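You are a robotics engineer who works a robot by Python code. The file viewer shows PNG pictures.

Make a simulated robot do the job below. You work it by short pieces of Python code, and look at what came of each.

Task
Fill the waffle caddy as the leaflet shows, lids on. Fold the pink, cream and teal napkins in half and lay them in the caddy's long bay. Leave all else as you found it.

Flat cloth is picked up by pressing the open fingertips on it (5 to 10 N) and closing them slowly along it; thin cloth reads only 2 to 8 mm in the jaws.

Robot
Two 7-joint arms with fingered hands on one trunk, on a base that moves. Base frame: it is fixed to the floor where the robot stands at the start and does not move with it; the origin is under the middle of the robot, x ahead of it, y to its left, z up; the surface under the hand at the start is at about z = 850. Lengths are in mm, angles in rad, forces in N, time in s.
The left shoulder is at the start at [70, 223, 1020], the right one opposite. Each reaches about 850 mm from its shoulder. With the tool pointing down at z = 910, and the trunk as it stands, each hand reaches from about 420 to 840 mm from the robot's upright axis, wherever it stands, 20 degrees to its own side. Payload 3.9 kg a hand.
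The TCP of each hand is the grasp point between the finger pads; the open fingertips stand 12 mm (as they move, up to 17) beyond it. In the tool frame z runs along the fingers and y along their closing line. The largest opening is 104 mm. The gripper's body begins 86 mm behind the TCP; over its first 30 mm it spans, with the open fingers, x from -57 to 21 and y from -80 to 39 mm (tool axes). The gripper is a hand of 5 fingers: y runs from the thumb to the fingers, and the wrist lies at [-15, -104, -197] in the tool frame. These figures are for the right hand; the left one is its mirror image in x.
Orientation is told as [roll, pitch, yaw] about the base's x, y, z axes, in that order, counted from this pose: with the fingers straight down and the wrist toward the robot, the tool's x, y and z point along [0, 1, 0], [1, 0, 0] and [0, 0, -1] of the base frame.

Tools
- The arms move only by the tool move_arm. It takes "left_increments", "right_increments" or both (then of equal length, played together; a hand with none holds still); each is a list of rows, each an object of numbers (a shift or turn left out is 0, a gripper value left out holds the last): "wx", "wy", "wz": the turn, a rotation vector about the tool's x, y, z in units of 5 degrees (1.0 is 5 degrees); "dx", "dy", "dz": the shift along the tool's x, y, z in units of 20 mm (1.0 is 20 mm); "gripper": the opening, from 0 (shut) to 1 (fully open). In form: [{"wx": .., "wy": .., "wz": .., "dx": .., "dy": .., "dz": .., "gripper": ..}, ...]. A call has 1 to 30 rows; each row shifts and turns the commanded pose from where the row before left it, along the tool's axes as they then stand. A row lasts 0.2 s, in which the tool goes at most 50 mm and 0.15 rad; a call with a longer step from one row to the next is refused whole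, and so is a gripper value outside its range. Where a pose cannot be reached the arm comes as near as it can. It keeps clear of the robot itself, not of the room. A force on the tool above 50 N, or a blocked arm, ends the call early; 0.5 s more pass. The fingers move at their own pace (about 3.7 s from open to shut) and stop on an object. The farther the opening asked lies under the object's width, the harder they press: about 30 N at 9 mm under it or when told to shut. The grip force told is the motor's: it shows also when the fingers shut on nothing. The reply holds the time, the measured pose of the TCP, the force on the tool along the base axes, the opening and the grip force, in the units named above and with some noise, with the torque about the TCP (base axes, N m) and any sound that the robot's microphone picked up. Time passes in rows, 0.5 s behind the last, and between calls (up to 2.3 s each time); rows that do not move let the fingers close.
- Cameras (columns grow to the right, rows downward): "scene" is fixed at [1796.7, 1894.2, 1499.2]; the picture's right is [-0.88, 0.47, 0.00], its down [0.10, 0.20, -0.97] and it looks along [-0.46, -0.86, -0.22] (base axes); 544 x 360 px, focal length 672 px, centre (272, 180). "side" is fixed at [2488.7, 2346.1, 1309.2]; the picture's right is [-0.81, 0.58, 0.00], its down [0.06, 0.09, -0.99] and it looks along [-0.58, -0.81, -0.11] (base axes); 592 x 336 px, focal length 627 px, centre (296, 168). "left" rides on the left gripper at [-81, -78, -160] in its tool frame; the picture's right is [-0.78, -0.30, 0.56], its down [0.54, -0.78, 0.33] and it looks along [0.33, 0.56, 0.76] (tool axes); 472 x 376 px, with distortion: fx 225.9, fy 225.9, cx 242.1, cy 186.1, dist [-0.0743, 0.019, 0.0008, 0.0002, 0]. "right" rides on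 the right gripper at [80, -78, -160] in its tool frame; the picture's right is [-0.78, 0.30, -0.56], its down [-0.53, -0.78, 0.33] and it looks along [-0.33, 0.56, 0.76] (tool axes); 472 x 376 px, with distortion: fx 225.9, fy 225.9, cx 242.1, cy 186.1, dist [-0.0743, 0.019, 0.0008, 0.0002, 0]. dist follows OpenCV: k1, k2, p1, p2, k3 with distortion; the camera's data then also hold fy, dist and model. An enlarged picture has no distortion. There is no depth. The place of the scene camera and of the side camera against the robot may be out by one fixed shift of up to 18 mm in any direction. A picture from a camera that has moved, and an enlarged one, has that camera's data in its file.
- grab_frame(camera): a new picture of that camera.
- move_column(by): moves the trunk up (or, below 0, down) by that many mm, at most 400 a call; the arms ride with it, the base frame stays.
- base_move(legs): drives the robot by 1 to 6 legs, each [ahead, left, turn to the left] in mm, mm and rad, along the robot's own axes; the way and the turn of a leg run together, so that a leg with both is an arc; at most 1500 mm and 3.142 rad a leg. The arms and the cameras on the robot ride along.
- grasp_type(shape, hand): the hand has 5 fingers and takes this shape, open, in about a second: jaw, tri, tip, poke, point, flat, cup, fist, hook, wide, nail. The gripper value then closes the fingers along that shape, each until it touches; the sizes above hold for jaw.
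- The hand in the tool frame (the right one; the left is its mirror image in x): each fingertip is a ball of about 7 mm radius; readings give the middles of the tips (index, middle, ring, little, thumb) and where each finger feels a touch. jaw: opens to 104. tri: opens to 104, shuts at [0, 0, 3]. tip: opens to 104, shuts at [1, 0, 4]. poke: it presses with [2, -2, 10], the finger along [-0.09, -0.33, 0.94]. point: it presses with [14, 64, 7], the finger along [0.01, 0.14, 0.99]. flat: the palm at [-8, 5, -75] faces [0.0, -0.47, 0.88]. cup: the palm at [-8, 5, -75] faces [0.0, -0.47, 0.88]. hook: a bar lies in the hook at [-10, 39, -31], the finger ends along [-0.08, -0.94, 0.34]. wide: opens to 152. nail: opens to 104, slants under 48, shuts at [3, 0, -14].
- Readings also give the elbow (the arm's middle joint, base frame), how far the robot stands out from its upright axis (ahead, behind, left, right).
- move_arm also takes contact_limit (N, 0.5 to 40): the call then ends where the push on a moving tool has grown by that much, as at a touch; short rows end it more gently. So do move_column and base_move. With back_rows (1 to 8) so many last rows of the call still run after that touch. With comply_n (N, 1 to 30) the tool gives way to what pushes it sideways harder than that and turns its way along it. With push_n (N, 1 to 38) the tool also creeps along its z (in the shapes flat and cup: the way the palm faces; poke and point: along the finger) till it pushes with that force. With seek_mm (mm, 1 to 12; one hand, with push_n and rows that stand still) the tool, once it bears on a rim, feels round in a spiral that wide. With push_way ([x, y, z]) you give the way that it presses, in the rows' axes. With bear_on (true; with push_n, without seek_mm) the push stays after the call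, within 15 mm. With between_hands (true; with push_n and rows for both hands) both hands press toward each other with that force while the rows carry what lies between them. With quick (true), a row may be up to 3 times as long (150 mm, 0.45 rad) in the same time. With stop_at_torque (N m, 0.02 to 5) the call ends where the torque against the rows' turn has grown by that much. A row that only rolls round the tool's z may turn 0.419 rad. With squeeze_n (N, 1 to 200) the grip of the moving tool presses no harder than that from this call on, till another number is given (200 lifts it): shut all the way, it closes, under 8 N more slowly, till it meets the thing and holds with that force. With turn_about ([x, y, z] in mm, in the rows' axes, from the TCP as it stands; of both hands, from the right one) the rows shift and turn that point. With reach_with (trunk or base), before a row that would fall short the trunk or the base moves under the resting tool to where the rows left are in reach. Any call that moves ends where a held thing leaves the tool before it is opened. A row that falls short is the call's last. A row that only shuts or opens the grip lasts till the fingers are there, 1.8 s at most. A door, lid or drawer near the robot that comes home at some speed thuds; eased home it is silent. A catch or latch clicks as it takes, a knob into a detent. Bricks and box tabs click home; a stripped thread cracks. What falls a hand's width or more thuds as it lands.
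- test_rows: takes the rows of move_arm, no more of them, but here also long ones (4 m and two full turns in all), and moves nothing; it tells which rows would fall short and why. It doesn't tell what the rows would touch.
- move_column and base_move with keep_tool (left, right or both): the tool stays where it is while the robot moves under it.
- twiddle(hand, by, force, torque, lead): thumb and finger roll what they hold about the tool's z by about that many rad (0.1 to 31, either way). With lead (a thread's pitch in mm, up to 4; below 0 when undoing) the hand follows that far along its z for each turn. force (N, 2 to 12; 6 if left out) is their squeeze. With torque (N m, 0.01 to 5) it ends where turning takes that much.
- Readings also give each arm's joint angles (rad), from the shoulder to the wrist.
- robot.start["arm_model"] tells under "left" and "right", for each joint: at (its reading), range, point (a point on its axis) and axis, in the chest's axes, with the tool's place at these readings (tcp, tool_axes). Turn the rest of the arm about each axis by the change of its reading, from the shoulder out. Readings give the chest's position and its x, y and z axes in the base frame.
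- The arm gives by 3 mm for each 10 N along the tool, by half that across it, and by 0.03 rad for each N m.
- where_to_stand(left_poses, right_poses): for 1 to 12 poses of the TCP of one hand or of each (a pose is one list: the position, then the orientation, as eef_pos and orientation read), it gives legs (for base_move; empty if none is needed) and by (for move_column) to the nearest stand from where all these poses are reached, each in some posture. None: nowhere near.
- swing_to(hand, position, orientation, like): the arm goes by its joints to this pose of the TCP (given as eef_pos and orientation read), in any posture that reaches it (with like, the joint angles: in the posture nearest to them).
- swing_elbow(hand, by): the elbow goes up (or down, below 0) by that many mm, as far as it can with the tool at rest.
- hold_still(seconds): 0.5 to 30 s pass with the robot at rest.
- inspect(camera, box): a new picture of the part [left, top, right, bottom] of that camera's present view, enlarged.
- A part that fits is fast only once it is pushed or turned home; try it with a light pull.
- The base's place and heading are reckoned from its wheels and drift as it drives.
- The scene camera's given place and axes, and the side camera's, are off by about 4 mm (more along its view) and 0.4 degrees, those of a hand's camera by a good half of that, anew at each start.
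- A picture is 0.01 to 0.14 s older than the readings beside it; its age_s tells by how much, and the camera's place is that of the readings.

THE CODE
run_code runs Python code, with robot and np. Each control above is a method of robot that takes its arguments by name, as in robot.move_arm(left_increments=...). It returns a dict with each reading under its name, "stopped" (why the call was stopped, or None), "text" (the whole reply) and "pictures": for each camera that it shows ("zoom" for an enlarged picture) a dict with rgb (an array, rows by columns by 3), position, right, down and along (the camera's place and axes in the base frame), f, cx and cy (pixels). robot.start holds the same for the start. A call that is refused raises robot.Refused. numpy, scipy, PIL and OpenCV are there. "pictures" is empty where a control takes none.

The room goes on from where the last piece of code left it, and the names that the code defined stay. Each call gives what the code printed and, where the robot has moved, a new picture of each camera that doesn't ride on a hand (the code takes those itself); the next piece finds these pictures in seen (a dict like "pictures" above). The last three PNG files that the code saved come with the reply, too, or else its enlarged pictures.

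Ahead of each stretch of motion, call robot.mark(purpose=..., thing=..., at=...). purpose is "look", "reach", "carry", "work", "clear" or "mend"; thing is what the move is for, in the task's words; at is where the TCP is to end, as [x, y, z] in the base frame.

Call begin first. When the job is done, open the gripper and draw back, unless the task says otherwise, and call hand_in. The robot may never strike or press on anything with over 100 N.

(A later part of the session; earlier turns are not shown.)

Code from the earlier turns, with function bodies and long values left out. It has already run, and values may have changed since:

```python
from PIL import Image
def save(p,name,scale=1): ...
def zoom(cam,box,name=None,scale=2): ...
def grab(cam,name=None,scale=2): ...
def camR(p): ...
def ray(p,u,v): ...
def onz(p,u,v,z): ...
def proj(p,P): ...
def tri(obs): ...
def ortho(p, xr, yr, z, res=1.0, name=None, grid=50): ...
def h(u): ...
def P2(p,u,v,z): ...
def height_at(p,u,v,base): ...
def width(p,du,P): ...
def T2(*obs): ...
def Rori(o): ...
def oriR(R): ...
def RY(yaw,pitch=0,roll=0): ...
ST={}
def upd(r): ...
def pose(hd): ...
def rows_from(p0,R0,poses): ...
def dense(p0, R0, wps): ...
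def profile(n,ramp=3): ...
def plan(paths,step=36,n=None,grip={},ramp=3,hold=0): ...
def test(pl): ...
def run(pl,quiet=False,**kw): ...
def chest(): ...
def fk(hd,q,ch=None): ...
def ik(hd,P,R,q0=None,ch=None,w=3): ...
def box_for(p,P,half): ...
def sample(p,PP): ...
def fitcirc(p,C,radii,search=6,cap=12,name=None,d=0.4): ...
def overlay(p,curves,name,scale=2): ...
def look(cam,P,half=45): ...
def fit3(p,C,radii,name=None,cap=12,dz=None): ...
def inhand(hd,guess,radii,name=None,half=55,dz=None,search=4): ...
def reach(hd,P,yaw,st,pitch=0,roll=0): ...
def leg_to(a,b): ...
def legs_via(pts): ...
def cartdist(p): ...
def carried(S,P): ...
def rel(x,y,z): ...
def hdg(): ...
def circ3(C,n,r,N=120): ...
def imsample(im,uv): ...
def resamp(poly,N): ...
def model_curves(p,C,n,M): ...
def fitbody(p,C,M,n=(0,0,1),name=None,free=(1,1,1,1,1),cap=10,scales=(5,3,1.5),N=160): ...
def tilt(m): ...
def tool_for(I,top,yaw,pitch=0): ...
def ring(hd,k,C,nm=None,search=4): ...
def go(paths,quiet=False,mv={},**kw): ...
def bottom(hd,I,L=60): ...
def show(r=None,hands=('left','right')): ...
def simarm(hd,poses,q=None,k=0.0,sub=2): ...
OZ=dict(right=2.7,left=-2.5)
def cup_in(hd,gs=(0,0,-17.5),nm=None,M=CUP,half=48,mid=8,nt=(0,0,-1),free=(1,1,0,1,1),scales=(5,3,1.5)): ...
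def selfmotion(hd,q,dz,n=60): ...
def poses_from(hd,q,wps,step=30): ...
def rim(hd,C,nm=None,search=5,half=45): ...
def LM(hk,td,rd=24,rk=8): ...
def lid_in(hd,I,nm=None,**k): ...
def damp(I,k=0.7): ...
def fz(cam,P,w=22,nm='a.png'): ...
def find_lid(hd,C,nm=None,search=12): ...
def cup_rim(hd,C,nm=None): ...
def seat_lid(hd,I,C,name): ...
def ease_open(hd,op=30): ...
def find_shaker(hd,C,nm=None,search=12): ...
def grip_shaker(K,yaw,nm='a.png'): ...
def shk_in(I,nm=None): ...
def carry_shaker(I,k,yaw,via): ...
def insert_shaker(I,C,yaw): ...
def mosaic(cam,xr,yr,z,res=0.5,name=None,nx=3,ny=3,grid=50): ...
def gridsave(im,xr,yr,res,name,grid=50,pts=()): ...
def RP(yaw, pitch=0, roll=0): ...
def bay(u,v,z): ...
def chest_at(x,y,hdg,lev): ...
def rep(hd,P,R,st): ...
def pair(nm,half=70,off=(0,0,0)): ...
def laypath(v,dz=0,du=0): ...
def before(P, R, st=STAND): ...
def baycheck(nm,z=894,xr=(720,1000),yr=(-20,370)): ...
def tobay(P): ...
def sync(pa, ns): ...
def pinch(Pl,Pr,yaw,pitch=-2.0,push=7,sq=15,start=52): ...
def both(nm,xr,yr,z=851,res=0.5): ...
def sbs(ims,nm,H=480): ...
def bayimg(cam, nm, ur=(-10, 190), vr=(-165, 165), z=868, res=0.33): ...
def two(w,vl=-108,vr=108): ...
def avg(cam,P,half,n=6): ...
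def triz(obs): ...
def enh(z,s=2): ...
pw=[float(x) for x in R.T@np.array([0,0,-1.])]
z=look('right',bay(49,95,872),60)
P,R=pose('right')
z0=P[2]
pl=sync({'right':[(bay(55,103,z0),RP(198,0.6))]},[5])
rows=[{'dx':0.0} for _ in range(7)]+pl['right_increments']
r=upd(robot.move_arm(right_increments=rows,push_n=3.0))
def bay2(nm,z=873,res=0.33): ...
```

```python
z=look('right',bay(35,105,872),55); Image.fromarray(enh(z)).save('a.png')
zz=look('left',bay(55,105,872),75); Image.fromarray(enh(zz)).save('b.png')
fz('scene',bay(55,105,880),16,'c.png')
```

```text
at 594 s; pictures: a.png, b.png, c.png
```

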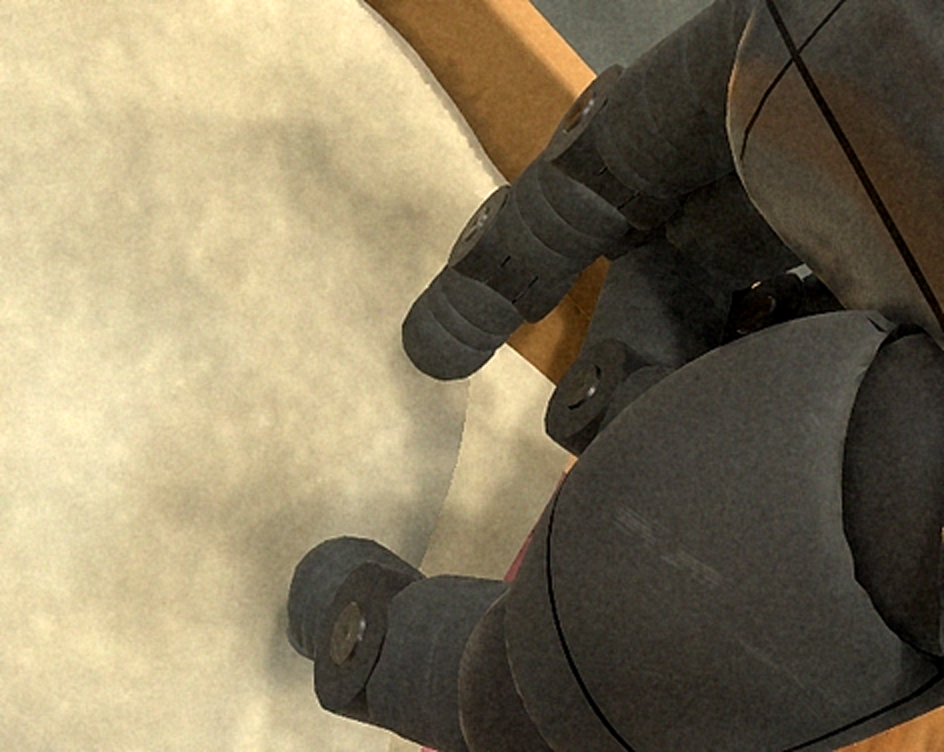

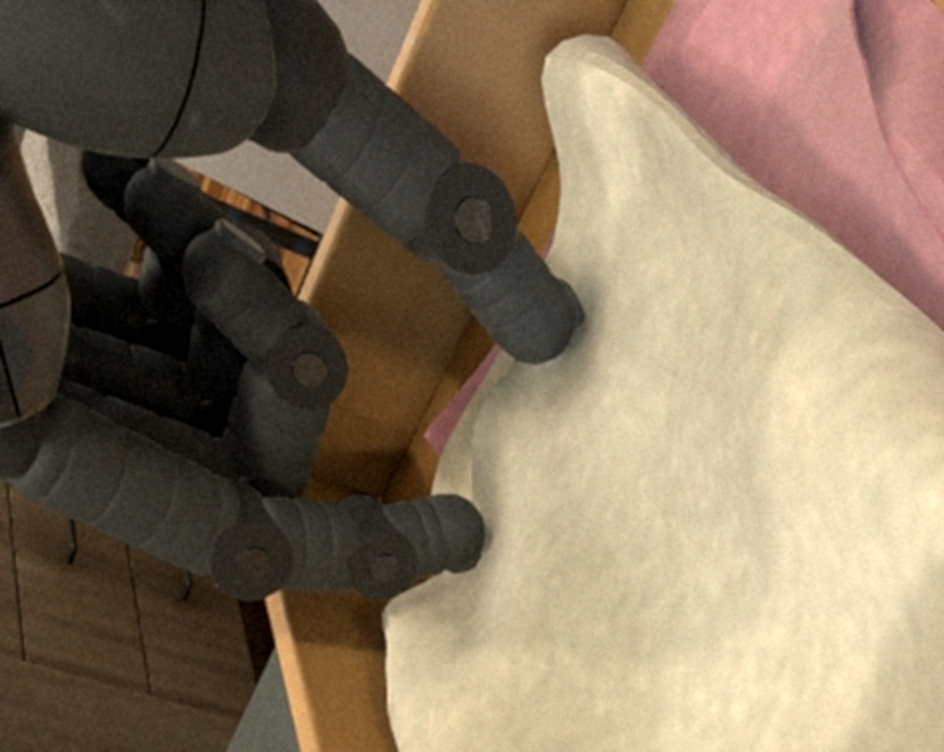

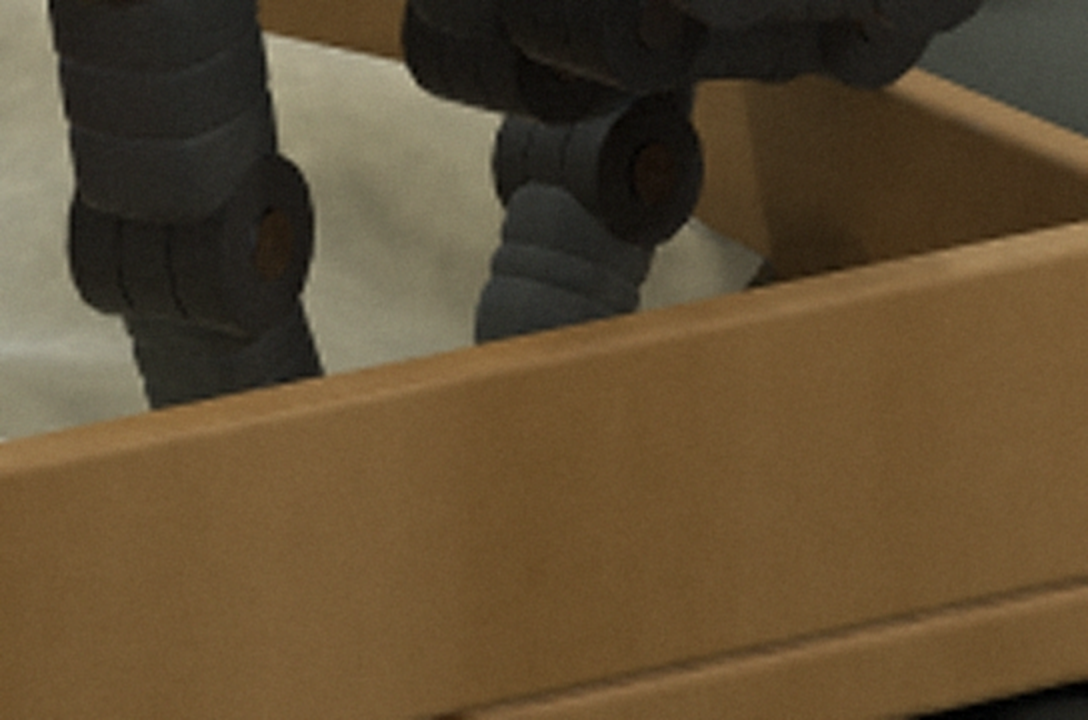

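```python
for nm,p in (('top edge',(467,385)),('top edge',(450,480)),('top edge',(425,565)),('bot rear',(505,343)),('bot rear',(555,385)),('bot side',(570,470)),('bot side',(505,580)),('top rear',(505,185)),('top rear',(420,65))):
    print(nm,[tobay(P2(z,*p,zz_+OZ['right'])).tolist() for zz_ in (867,872)])
P,R=pose('right'); ft=np.array(ST['right_fingertips']); print([tobay(P+R@ft[i]) for i in (0,4)])
X=tri([(zz,h(386),h(608)),(z,h(520),h(215))]);print(tobay(X[0]),X[1])
```

```text
top edge [[35.1, 106.1, 7.7], [38.5, 104.2, 12.7]]
top edge [[49.0, 111.6, 7.7], [52.0, 109.5, 12.7]]
top edge [[61.6, 115.0, 7.7], [64.2, 112.8, 12.7]]
bot rear [[24.6, 107.8, 7.7], [28.3, 105.8, 12.7]]
bot rear [[23.6, 118.6, 7.7], [27.3, 116.2, 12.7]]
bot side [[33.1, 127.8, 7.7], [36.6, 125.2, 12.7]]
bot side [[54.7, 126.9, 7.7], [57.5, 124.3, 12.7]]
top rear [[2.0, 93.3, 7.7], [6.4, 91.8, 12.7]]
top rear [[-2.9, 70.1, 7.7], [1.6, 69.2, 12.7]]
[array([34.3, 96.6,  9.3]), array([ 75.4, 105.4,  10.6])]
[ 8.9 96.8 12.1] [0.6569118658319987, 0.6569118658319725]
at 594 s; pictures: none, as the robot has not moved
```

```python
P,R=pose('right'); z0=P[2]
pl=sync({'right':[(bay(56,115,z0),RP(184,0.6))]},[7])
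r=upd(robot.move_arm(right_increments=pl['right_increments']+[{'dx':0.0}],push_n=2.5)); show(r,['right','left']); print(tobay(pose('right')[0]))
z=look('right',bay(40,110,872),55); Image.fromarray(enh(z)).save('a.png')
bay2('b.png',z=869,res=0.4)
```

```text
left_still pressing with : 4.5
right [798.2 290.4 875.2] ori [   0.11    0.69 -176.01] F [0.8, -1.9, 3.6] T [-0.12, 0.1, 0.02] open 16.4 grip 0.4 q [1.66, 0.52, -1.42, 1.44, 0.98, -1.3, 0.98] elbow [1079.0, 557.0, 1044.0]
left [796.9  71.9 875. ] ori [20.23  1.78 96.09] F [0.3, 0.1, 5.0] T [0.06, -0.01, -0.02] open 13.8 grip 0.9 q [1.6, 0.43, -1.29, 1.06, 1.71, -1.11, -1.13] elbow [1134.0, -149.0, 1030.0]
t 596.5 base [1459.5, 224.1, -3.048] out [710.0, 420.0, 420.0, 440.0]
[ 56.  114.6  13.2]
at 597 s; pictures: scene, side, a.png, b.png
```

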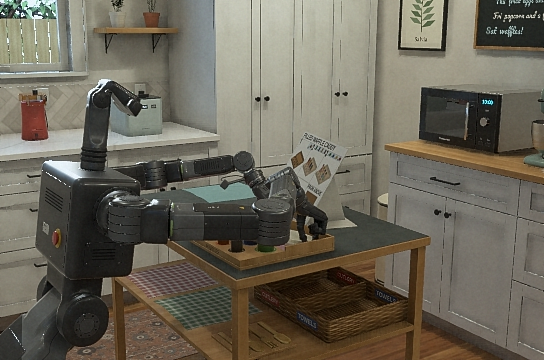

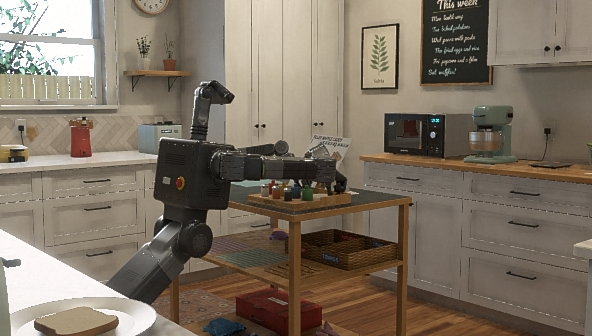

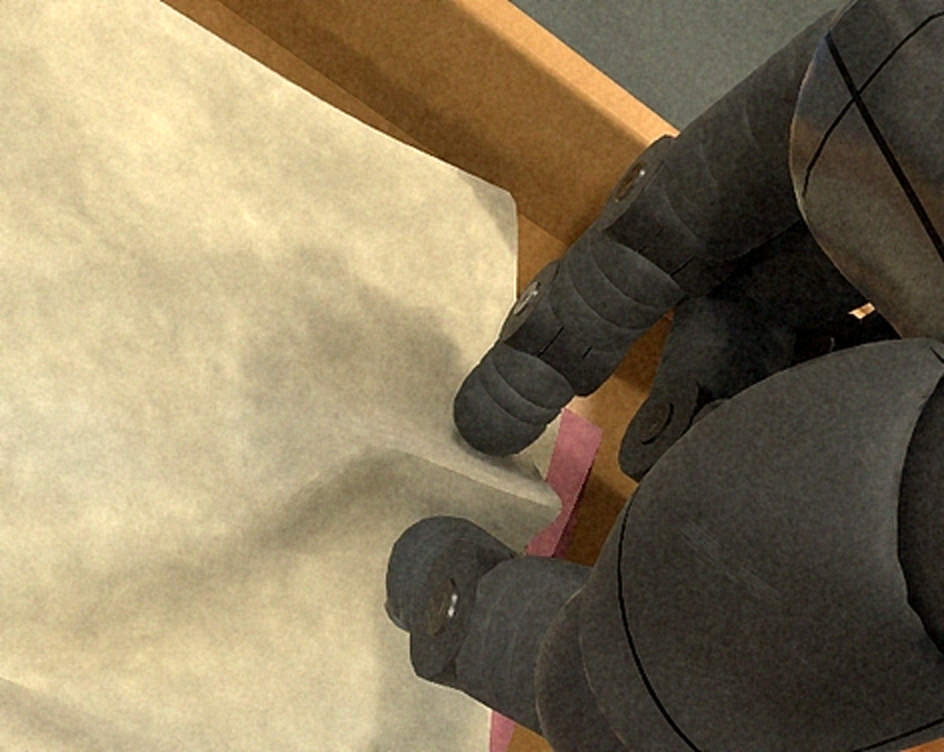

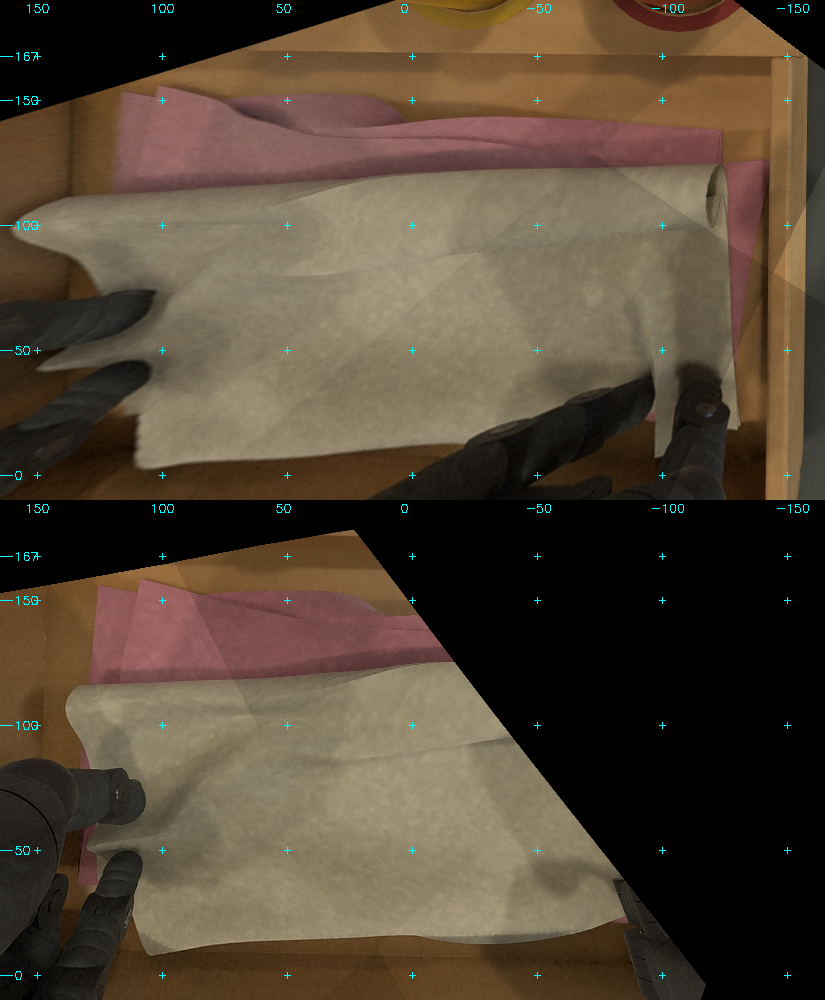

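```python
z1=look('left',bay(112,-120,875),28); Image.fromarray(enh(z1)).save('a.png')
z2=look('right',bay(100,100,875),55); Image.fromarray(enh(z2)).save('b.png')
z3=look('left',bay(95,60,875),90); Image.fromarray(enh(z3)).save('c.png')
```

```text
at 597 s; pictures: a.png, b.png, c.png
```

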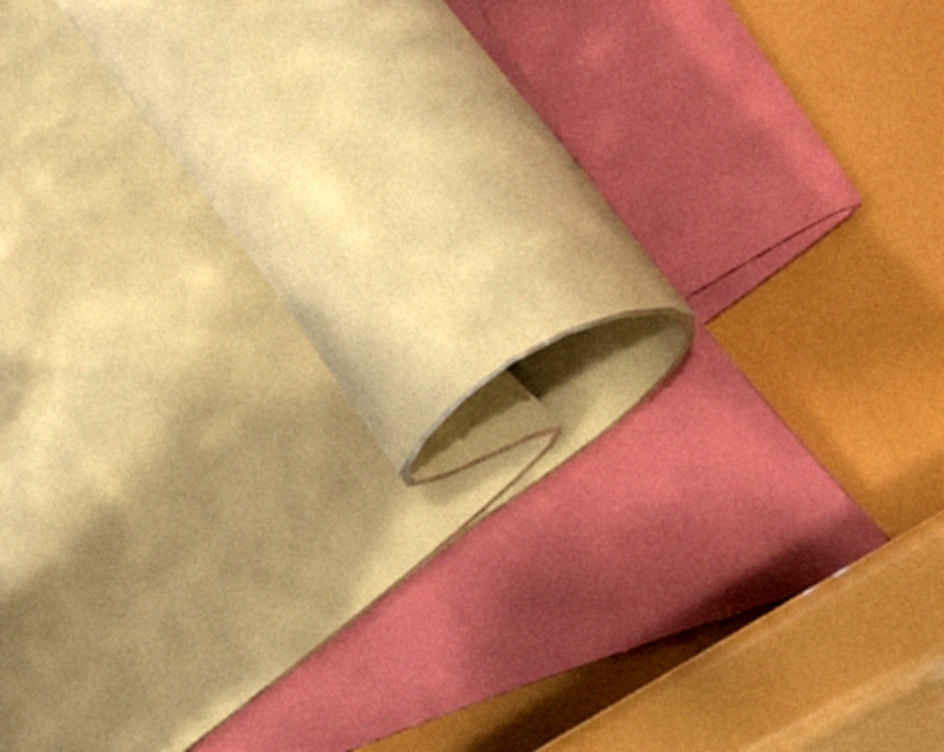

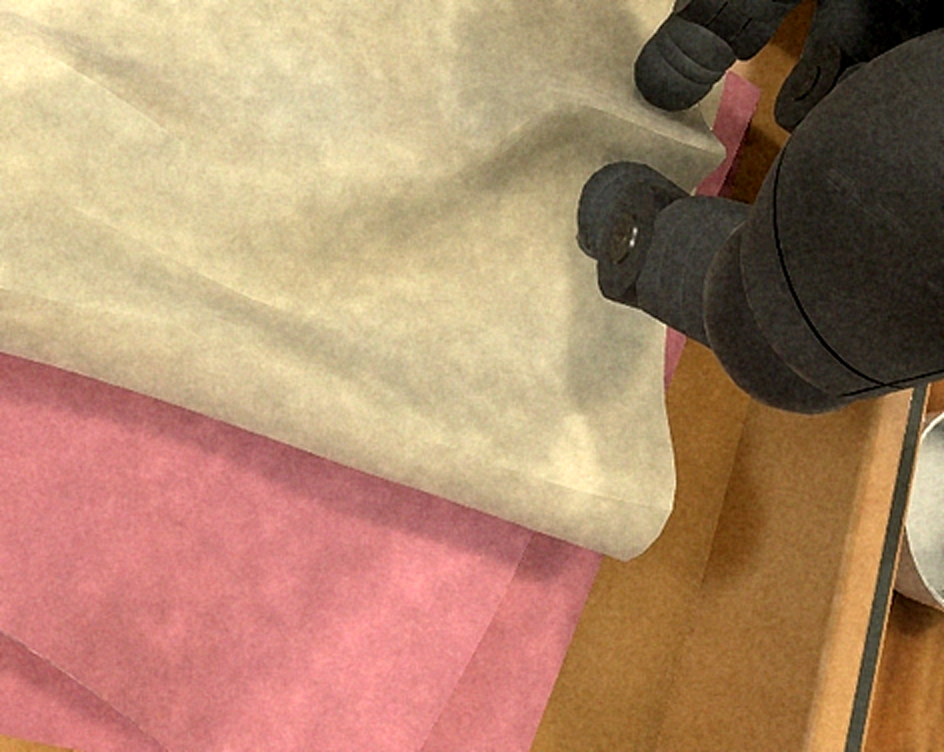

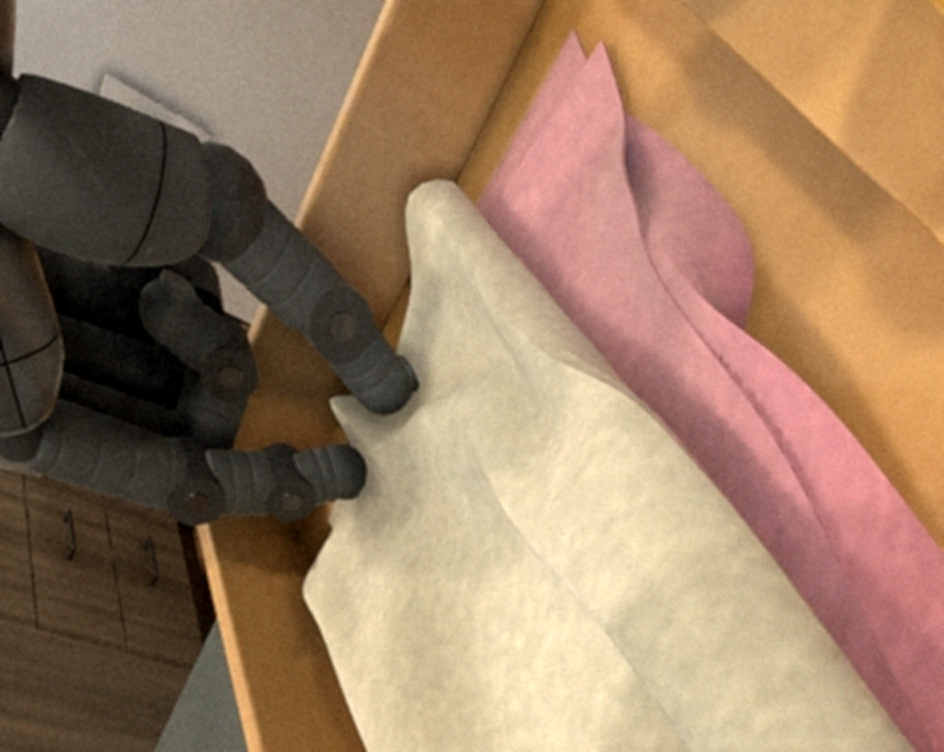

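```python
z2=look('right',bay(48,122,872),24); Image.fromarray(enh(z2)).save('a.png')
z3=look('left',bay(40,115,872),40); Image.fromarray(enh(z3)).save('b.png')
fz('scene',bay(40,115,880),12,'c.png')
P,R=pose('right'); ft=np.array(ST['right_fingertips']); print([tobay(P+R@ft[i]) for i in (0,4)])
```

```text
[array([ 42.6, 113.2,  10. ]), array([ 70.3, 113.3,  12.1])]
at 597 s; pictures: a.png, b.png, c.png
```

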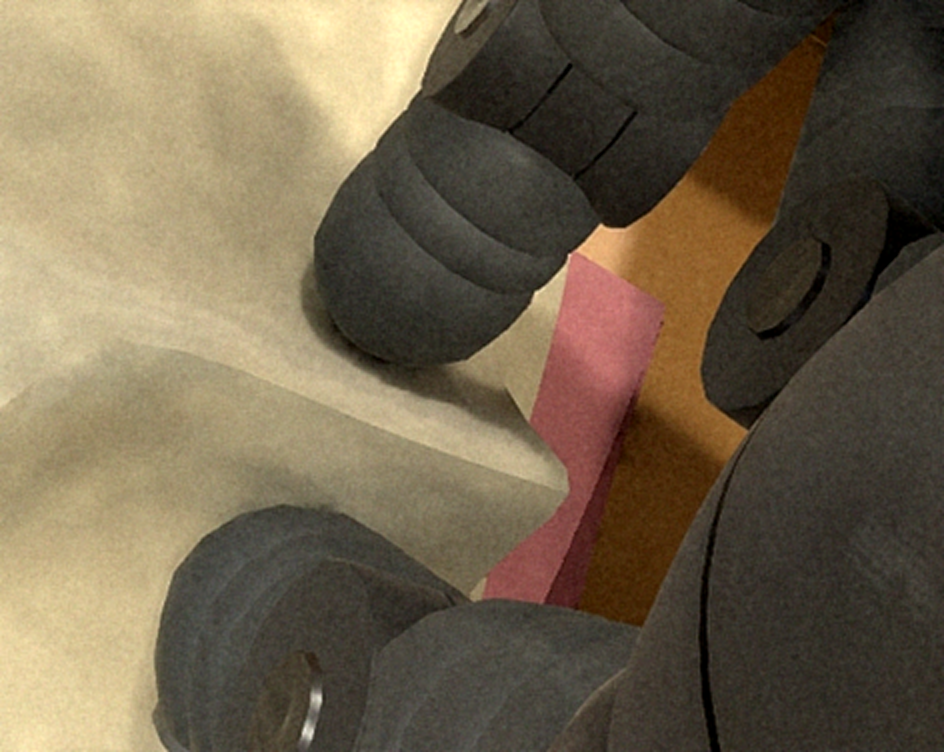

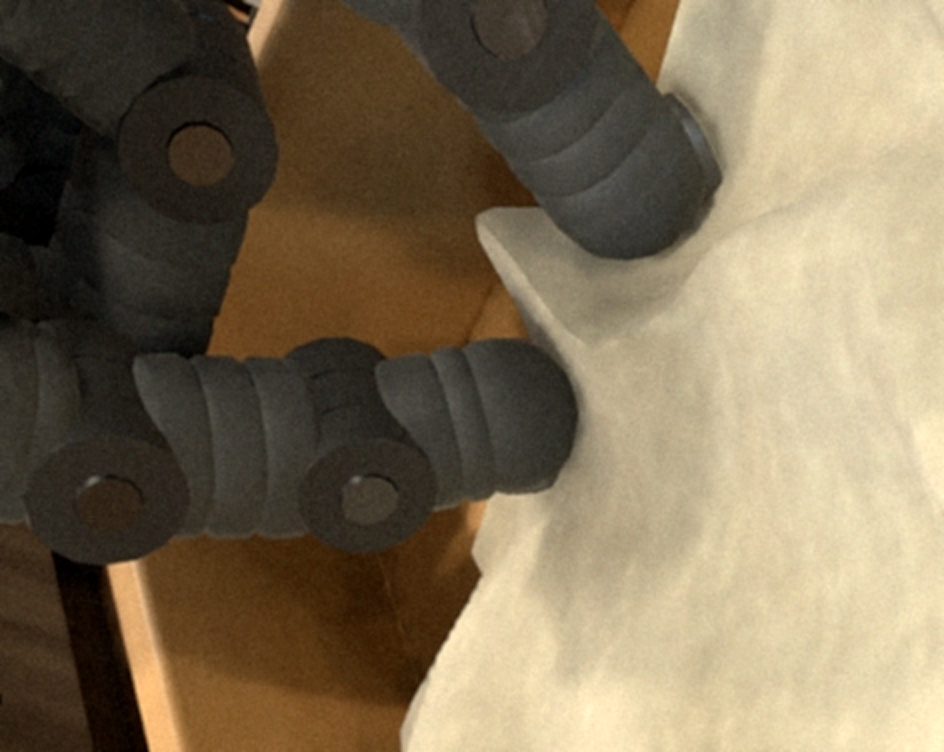

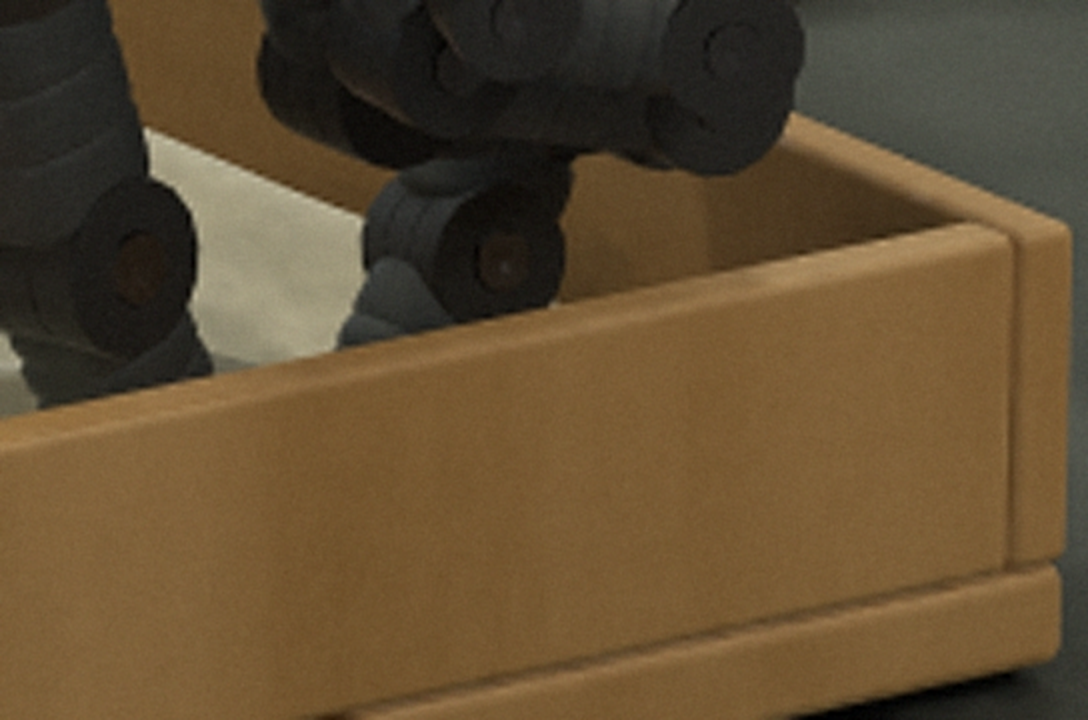

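```python
P,R=pose('left'); pw=[float(x) for x in R.T@np.array([0,0,-1.])]
rows=[{'gripper':g/104.} for g in (24,27,29,29)]
r=upd(robot.move_arm(left_increments=rows,push_n=4.0,push_way=pw,bear_on=True)); show(r,['left'])
print(r['left_fingertips'][0],r['left_fingertips'][4])
robot.mark(purpose='mend',thing='cream napkin',at=[float(x) for x in bay(64,116,888)])
rows=[{'gripper':g/104.,'dy':-1.5/20} for g in (14,10,6,2)]+[{'gripper':0.0}]*3
r=upd(robot.move_arm(right_increments=rows,push_n=3.0,squeeze_n=10)); show(r,['right'])
print(r['right_fingertips'][0],r['right_fingertips'][4],tobay(pose('right')[0]))
pair('a.png',55)
```

```text
left_mean force : [-0.09, -1.57, 4.84]
   left_still pressing with : 4
left [796.6  71.2 875.8] ori [20.23  1.72 96.2 ] F [-0.1, -0.9, 3.8] T [0.13, -0.02, -0.03] open 32.0 grip 0.0 q [1.6, 0.43, -1.29, 1.06, 1.71, -1.11, -1.13] elbow [1134.0, -149.0, 1030.0]
t 598.5 base [1459.5, 224.2, -3.048] out [710.0, 420.0, 420.0, 440.0]
[-0.4, 23.1, 4.1] [-0.3, -22.7, 3.0]
   right_mean force : [0.32, 0.18, 3.3]
right [803.8 292.8 874. ] ori [   0.      0.8  -176.07] F [1.0, 0.3, 4.3] T [-0.06, 0.1, -0.01] open 10.4 grip 9.5 q [1.65, 0.53, -1.42, 1.47, 0.97, -1.31, 0.99] elbow [1081.0, 561.1, 1043.0]
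t 600.4 base [1459.5, 224.2, -3.048] out [710.0, 420.0, 420.0, 440.0]
[1.6, 6.1, 1.7] [0.5, -8.4, 0.5] [ 61.8 116.5  12. ]
at 600 s; pictures: scene, side, a.png
```

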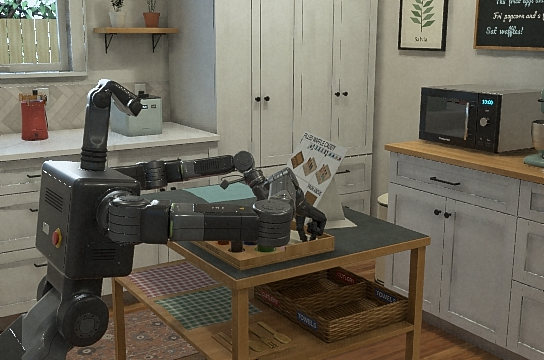

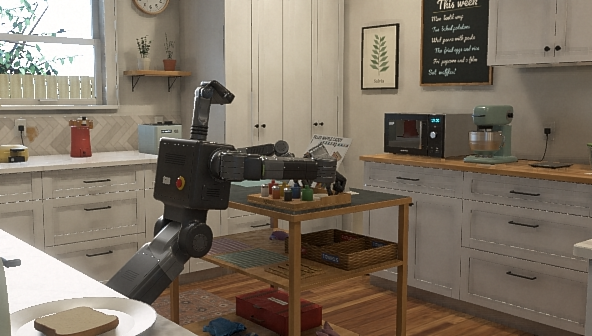

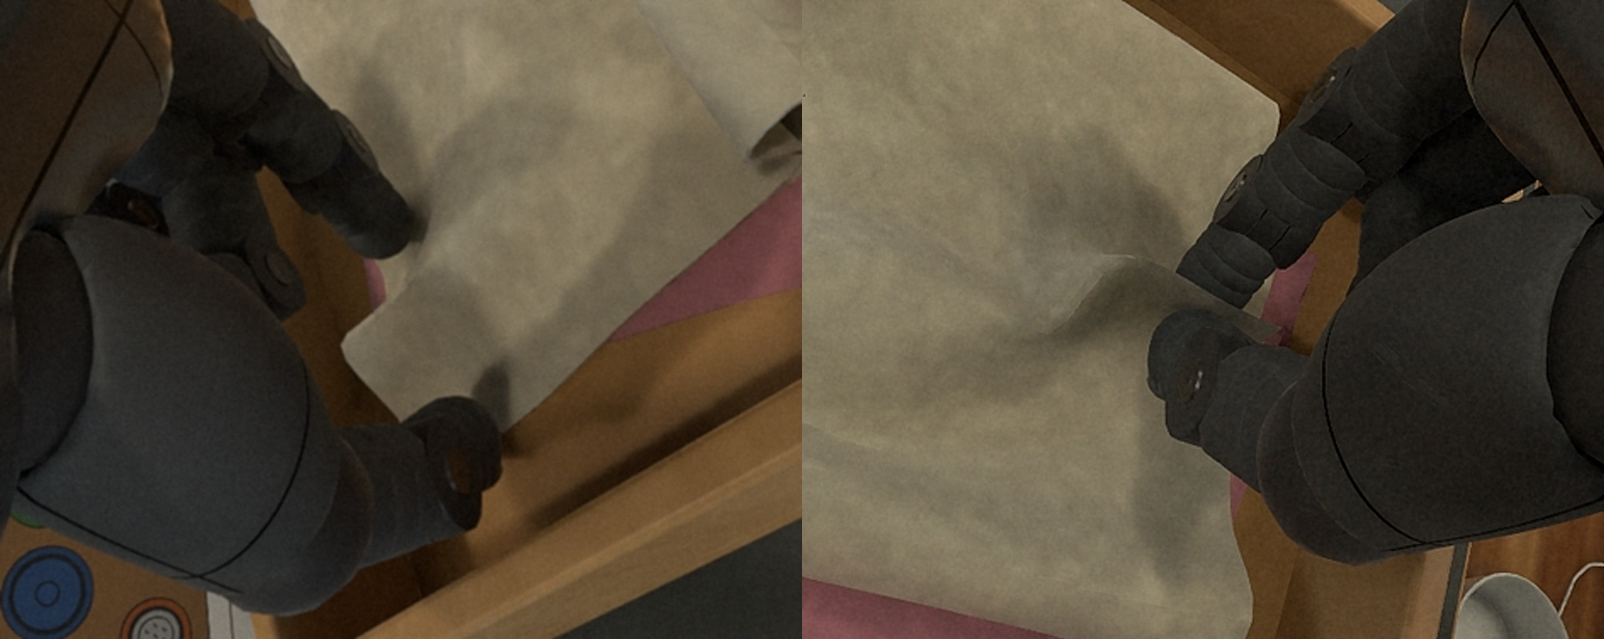

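```python
pl=sync({'right':[(bay(64,118,884),RP(183,0.6)),(bay(68,121,888),RP(180,0.6))]},[3,3]); r=run(pl)
bay2('a.png',z=869,res=0.4)
z=look('right',bay(45,112,875),55); Image.fromarray(enh(z)).save('b.png')
```

```text
right [810.4 297.5 885.7] ori [   0.      0.69 -179.79] F [0.5, 0.3, -0.7] T [-0.08, 0.1, 0.0] open 9.9 grip 9.8 q [1.67, 0.54, -1.41, 1.5, 0.96, -1.38, 1.07] elbow [1082.0, 563.0, 1049.0]
t 602.0 base [1459.5, 224.2, -3.048] out [710.0, 420.0, 420.0, 440.0]
at 602 s; pictures: scene, side, a.png, b.png
```

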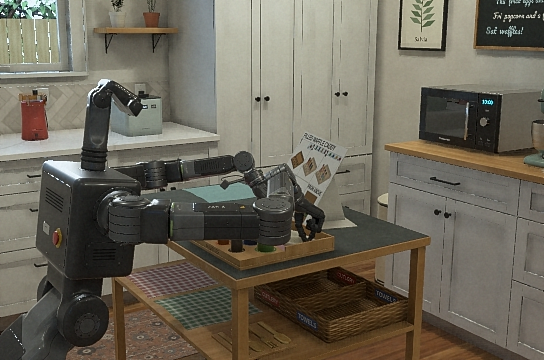

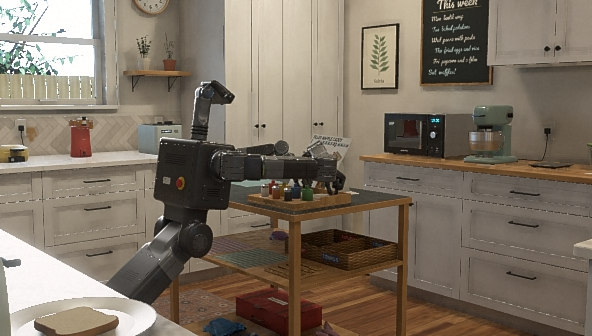

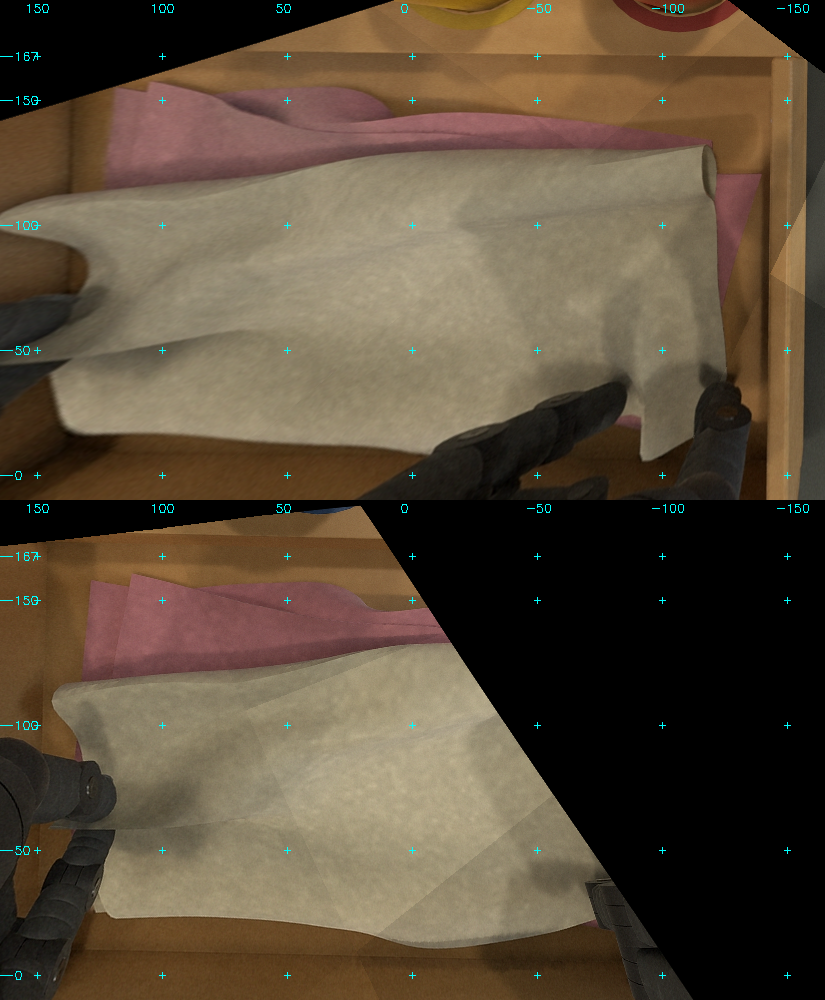

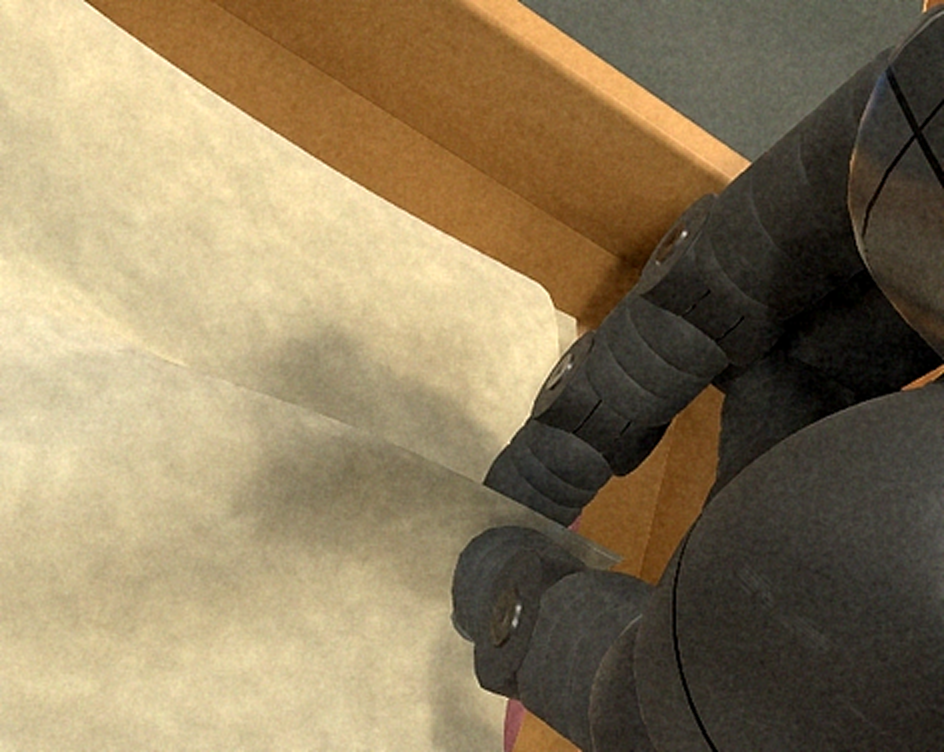

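```python
pl=sync({'right':[(bay(67.5,120,878),RP(182,0.7))]},[3]); r=run(pl,quiet=True)
rows=[{'dx':0.0} for _ in range(5)]+[{'gripper':g/104.,'dy':-2.5/20} for g in (8,13,18,23,28,33)]+[{'gripper':33/104.}]
r=upd(robot.move_arm(right_increments=rows,push_n=3.0)); show(r,['right'])
P,R=pose('right'); ft=np.array(ST['right_fingertips']); print([tobay(P+R@ft[i]) for i in (0,4)])
bay2('a.png',z=869,res=0.4)
z=look('right',bay(75,112,875),70); Image.fromarray(enh(z)).save('b.png')
z3=look('left',bay(95,60,875),90); Image.fromarray(enh(z3)).save('c.png')
```

```text
right [824.  297.6 878.2] ori [   0.      0.8  -178.48] F [0.5, 0.3, -0.5] T [-0.06, 0.11, 0.0] open 32.2 grip 0.1 q [1.65, 0.56, -1.41, 1.57, 0.95, -1.38, 1.08] elbow [1085.0, 572.0, 1043.0]
t 606.3 base [1459.5, 224.2, -3.048] out [710.0, 420.0, 420.0, 450.0]
[array([ 60. , 120.3,  12.1]), array([106.6, 117.5,  13.1])]
at 606 s; pictures: scene, side, a.png, b.png, c.png
```

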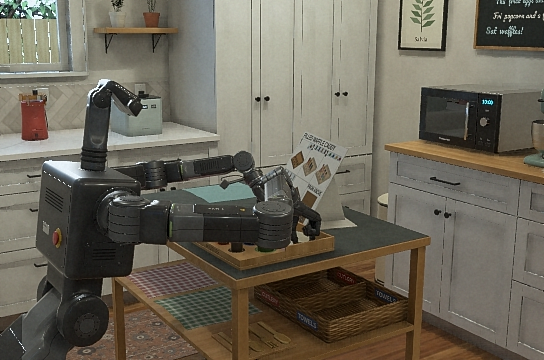

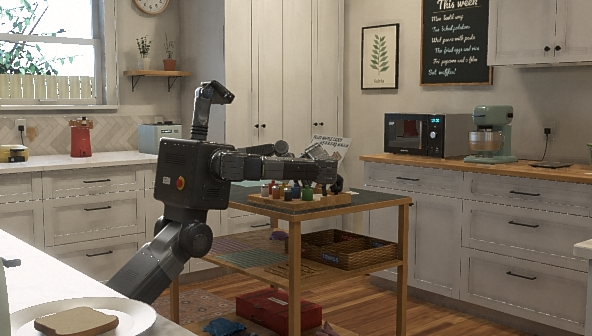

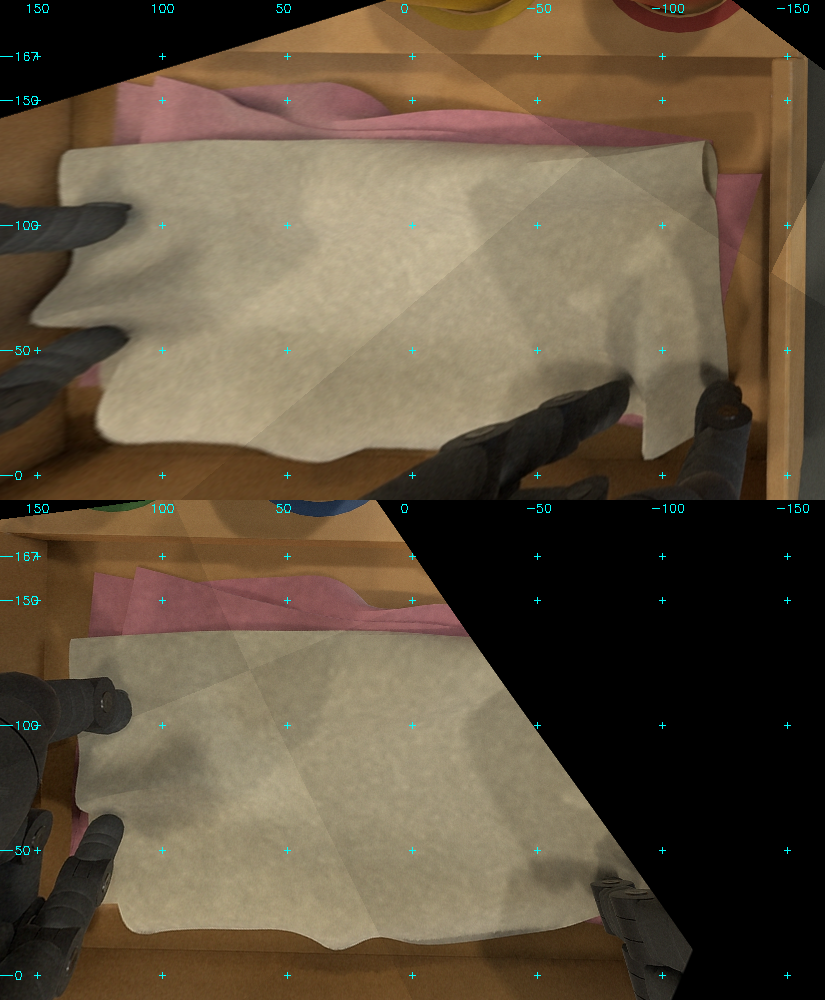

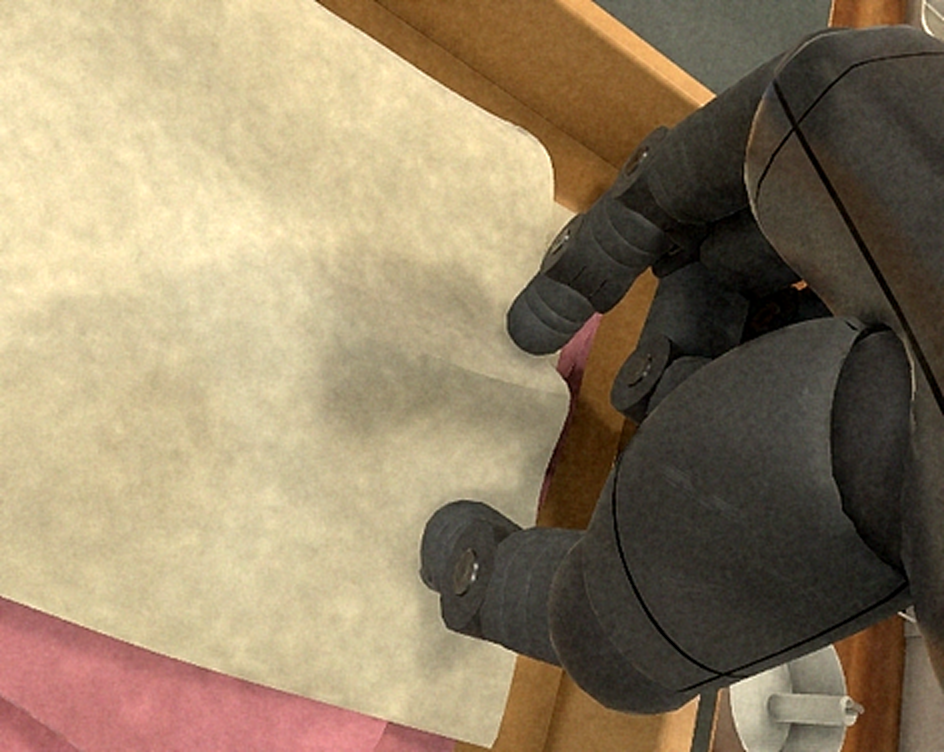

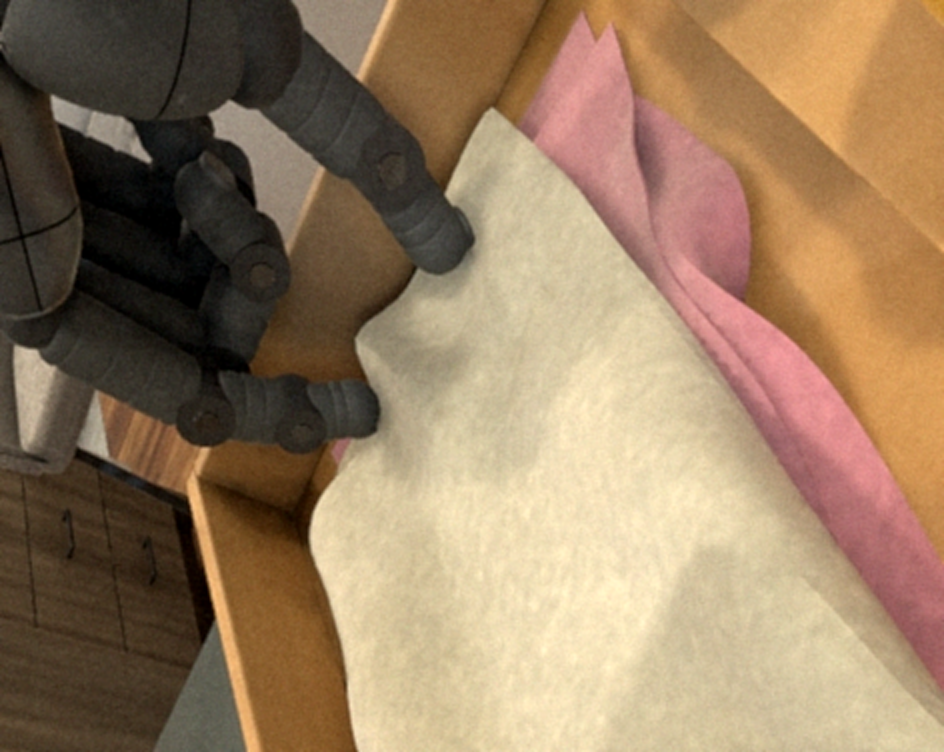

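```python
robot.mark(purpose='clear',thing='cream napkin',at=[float(x) for x in bay(70,-108,985)])
PL,RL=pose('left'); PR,RR=pose('right')
pl=sync({'left':[(PL+[0,0,22],RL,30),(bay(45,-106,950),RP(120,0,14),30),(bay(70,-108,985),RY(185),30)],
         'right':[(PR+[0,0,22],RR,32),(bay(76,114,950),RP(184,0),30),(bay(70,110,985),RY(185),30)]},[3,5,9])
print(robot.test_rows(**pl)['text'][:100]); run(pl)
def bayjoin(nm,z=870,res=0.33):
    a=bayimg('left',None,z=z,res=res); b=bayimg('right',None,z=z,res=res)
    W=a.shape[1]; Image.fromarray(np.hstack([b[:,:W//2],a[:,W//2:]])).save(nm)
bayjoin('a.png')
zl=look('left',bay(35,-112,875),40); zr=look('right',bay(30,115,875),40)
Image.fromarray(np.hstack([enh(zl,1.6),enh(zr,1.6)])).save('b.png')
zl2=look('right',bay(35,-112,875),40); zr2=look('left',bay(30,115,875),40)
Image.fromarray(np.hstack([enh(zl2,1.6),enh(zr2,1.6)])).save('c.png')
```

```text
every row is in reach
left fingertips at the last pose, as now bent (base frame): [[810.0, 68.0, 979
left [830.9  69.3 982.9] ori [   0.29    0.11 -175.33] F [-0.4, 0.2, -0.1] T [-0.02, -0.05, 0.01] open 28.9 grip 0.1 q [1.92, 0.44, -1.48, 1.4, 1.18, -1.39, 0.96] elbow [1141.0, -154.0, 1122.0]
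right [812.7 286.7 985.2] ori [  -0.11    0.   -175.1 ] F [0.6, 0.2, -0.8] T [-0.06, 0.13, -0.03] open 29.9 grip 0.1 q [1.82, 0.5, -1.32, 1.44, 1.09, -1.48, 0.91] elbow [1079.0, 552.0, 1095.0]
t 610.2 base [1459.5, 224.2, -3.048] out [690.0, 420.0, 420.0, 440.0]
at 610 s; pictures: scene, side, a.png, b.png, c.png
```

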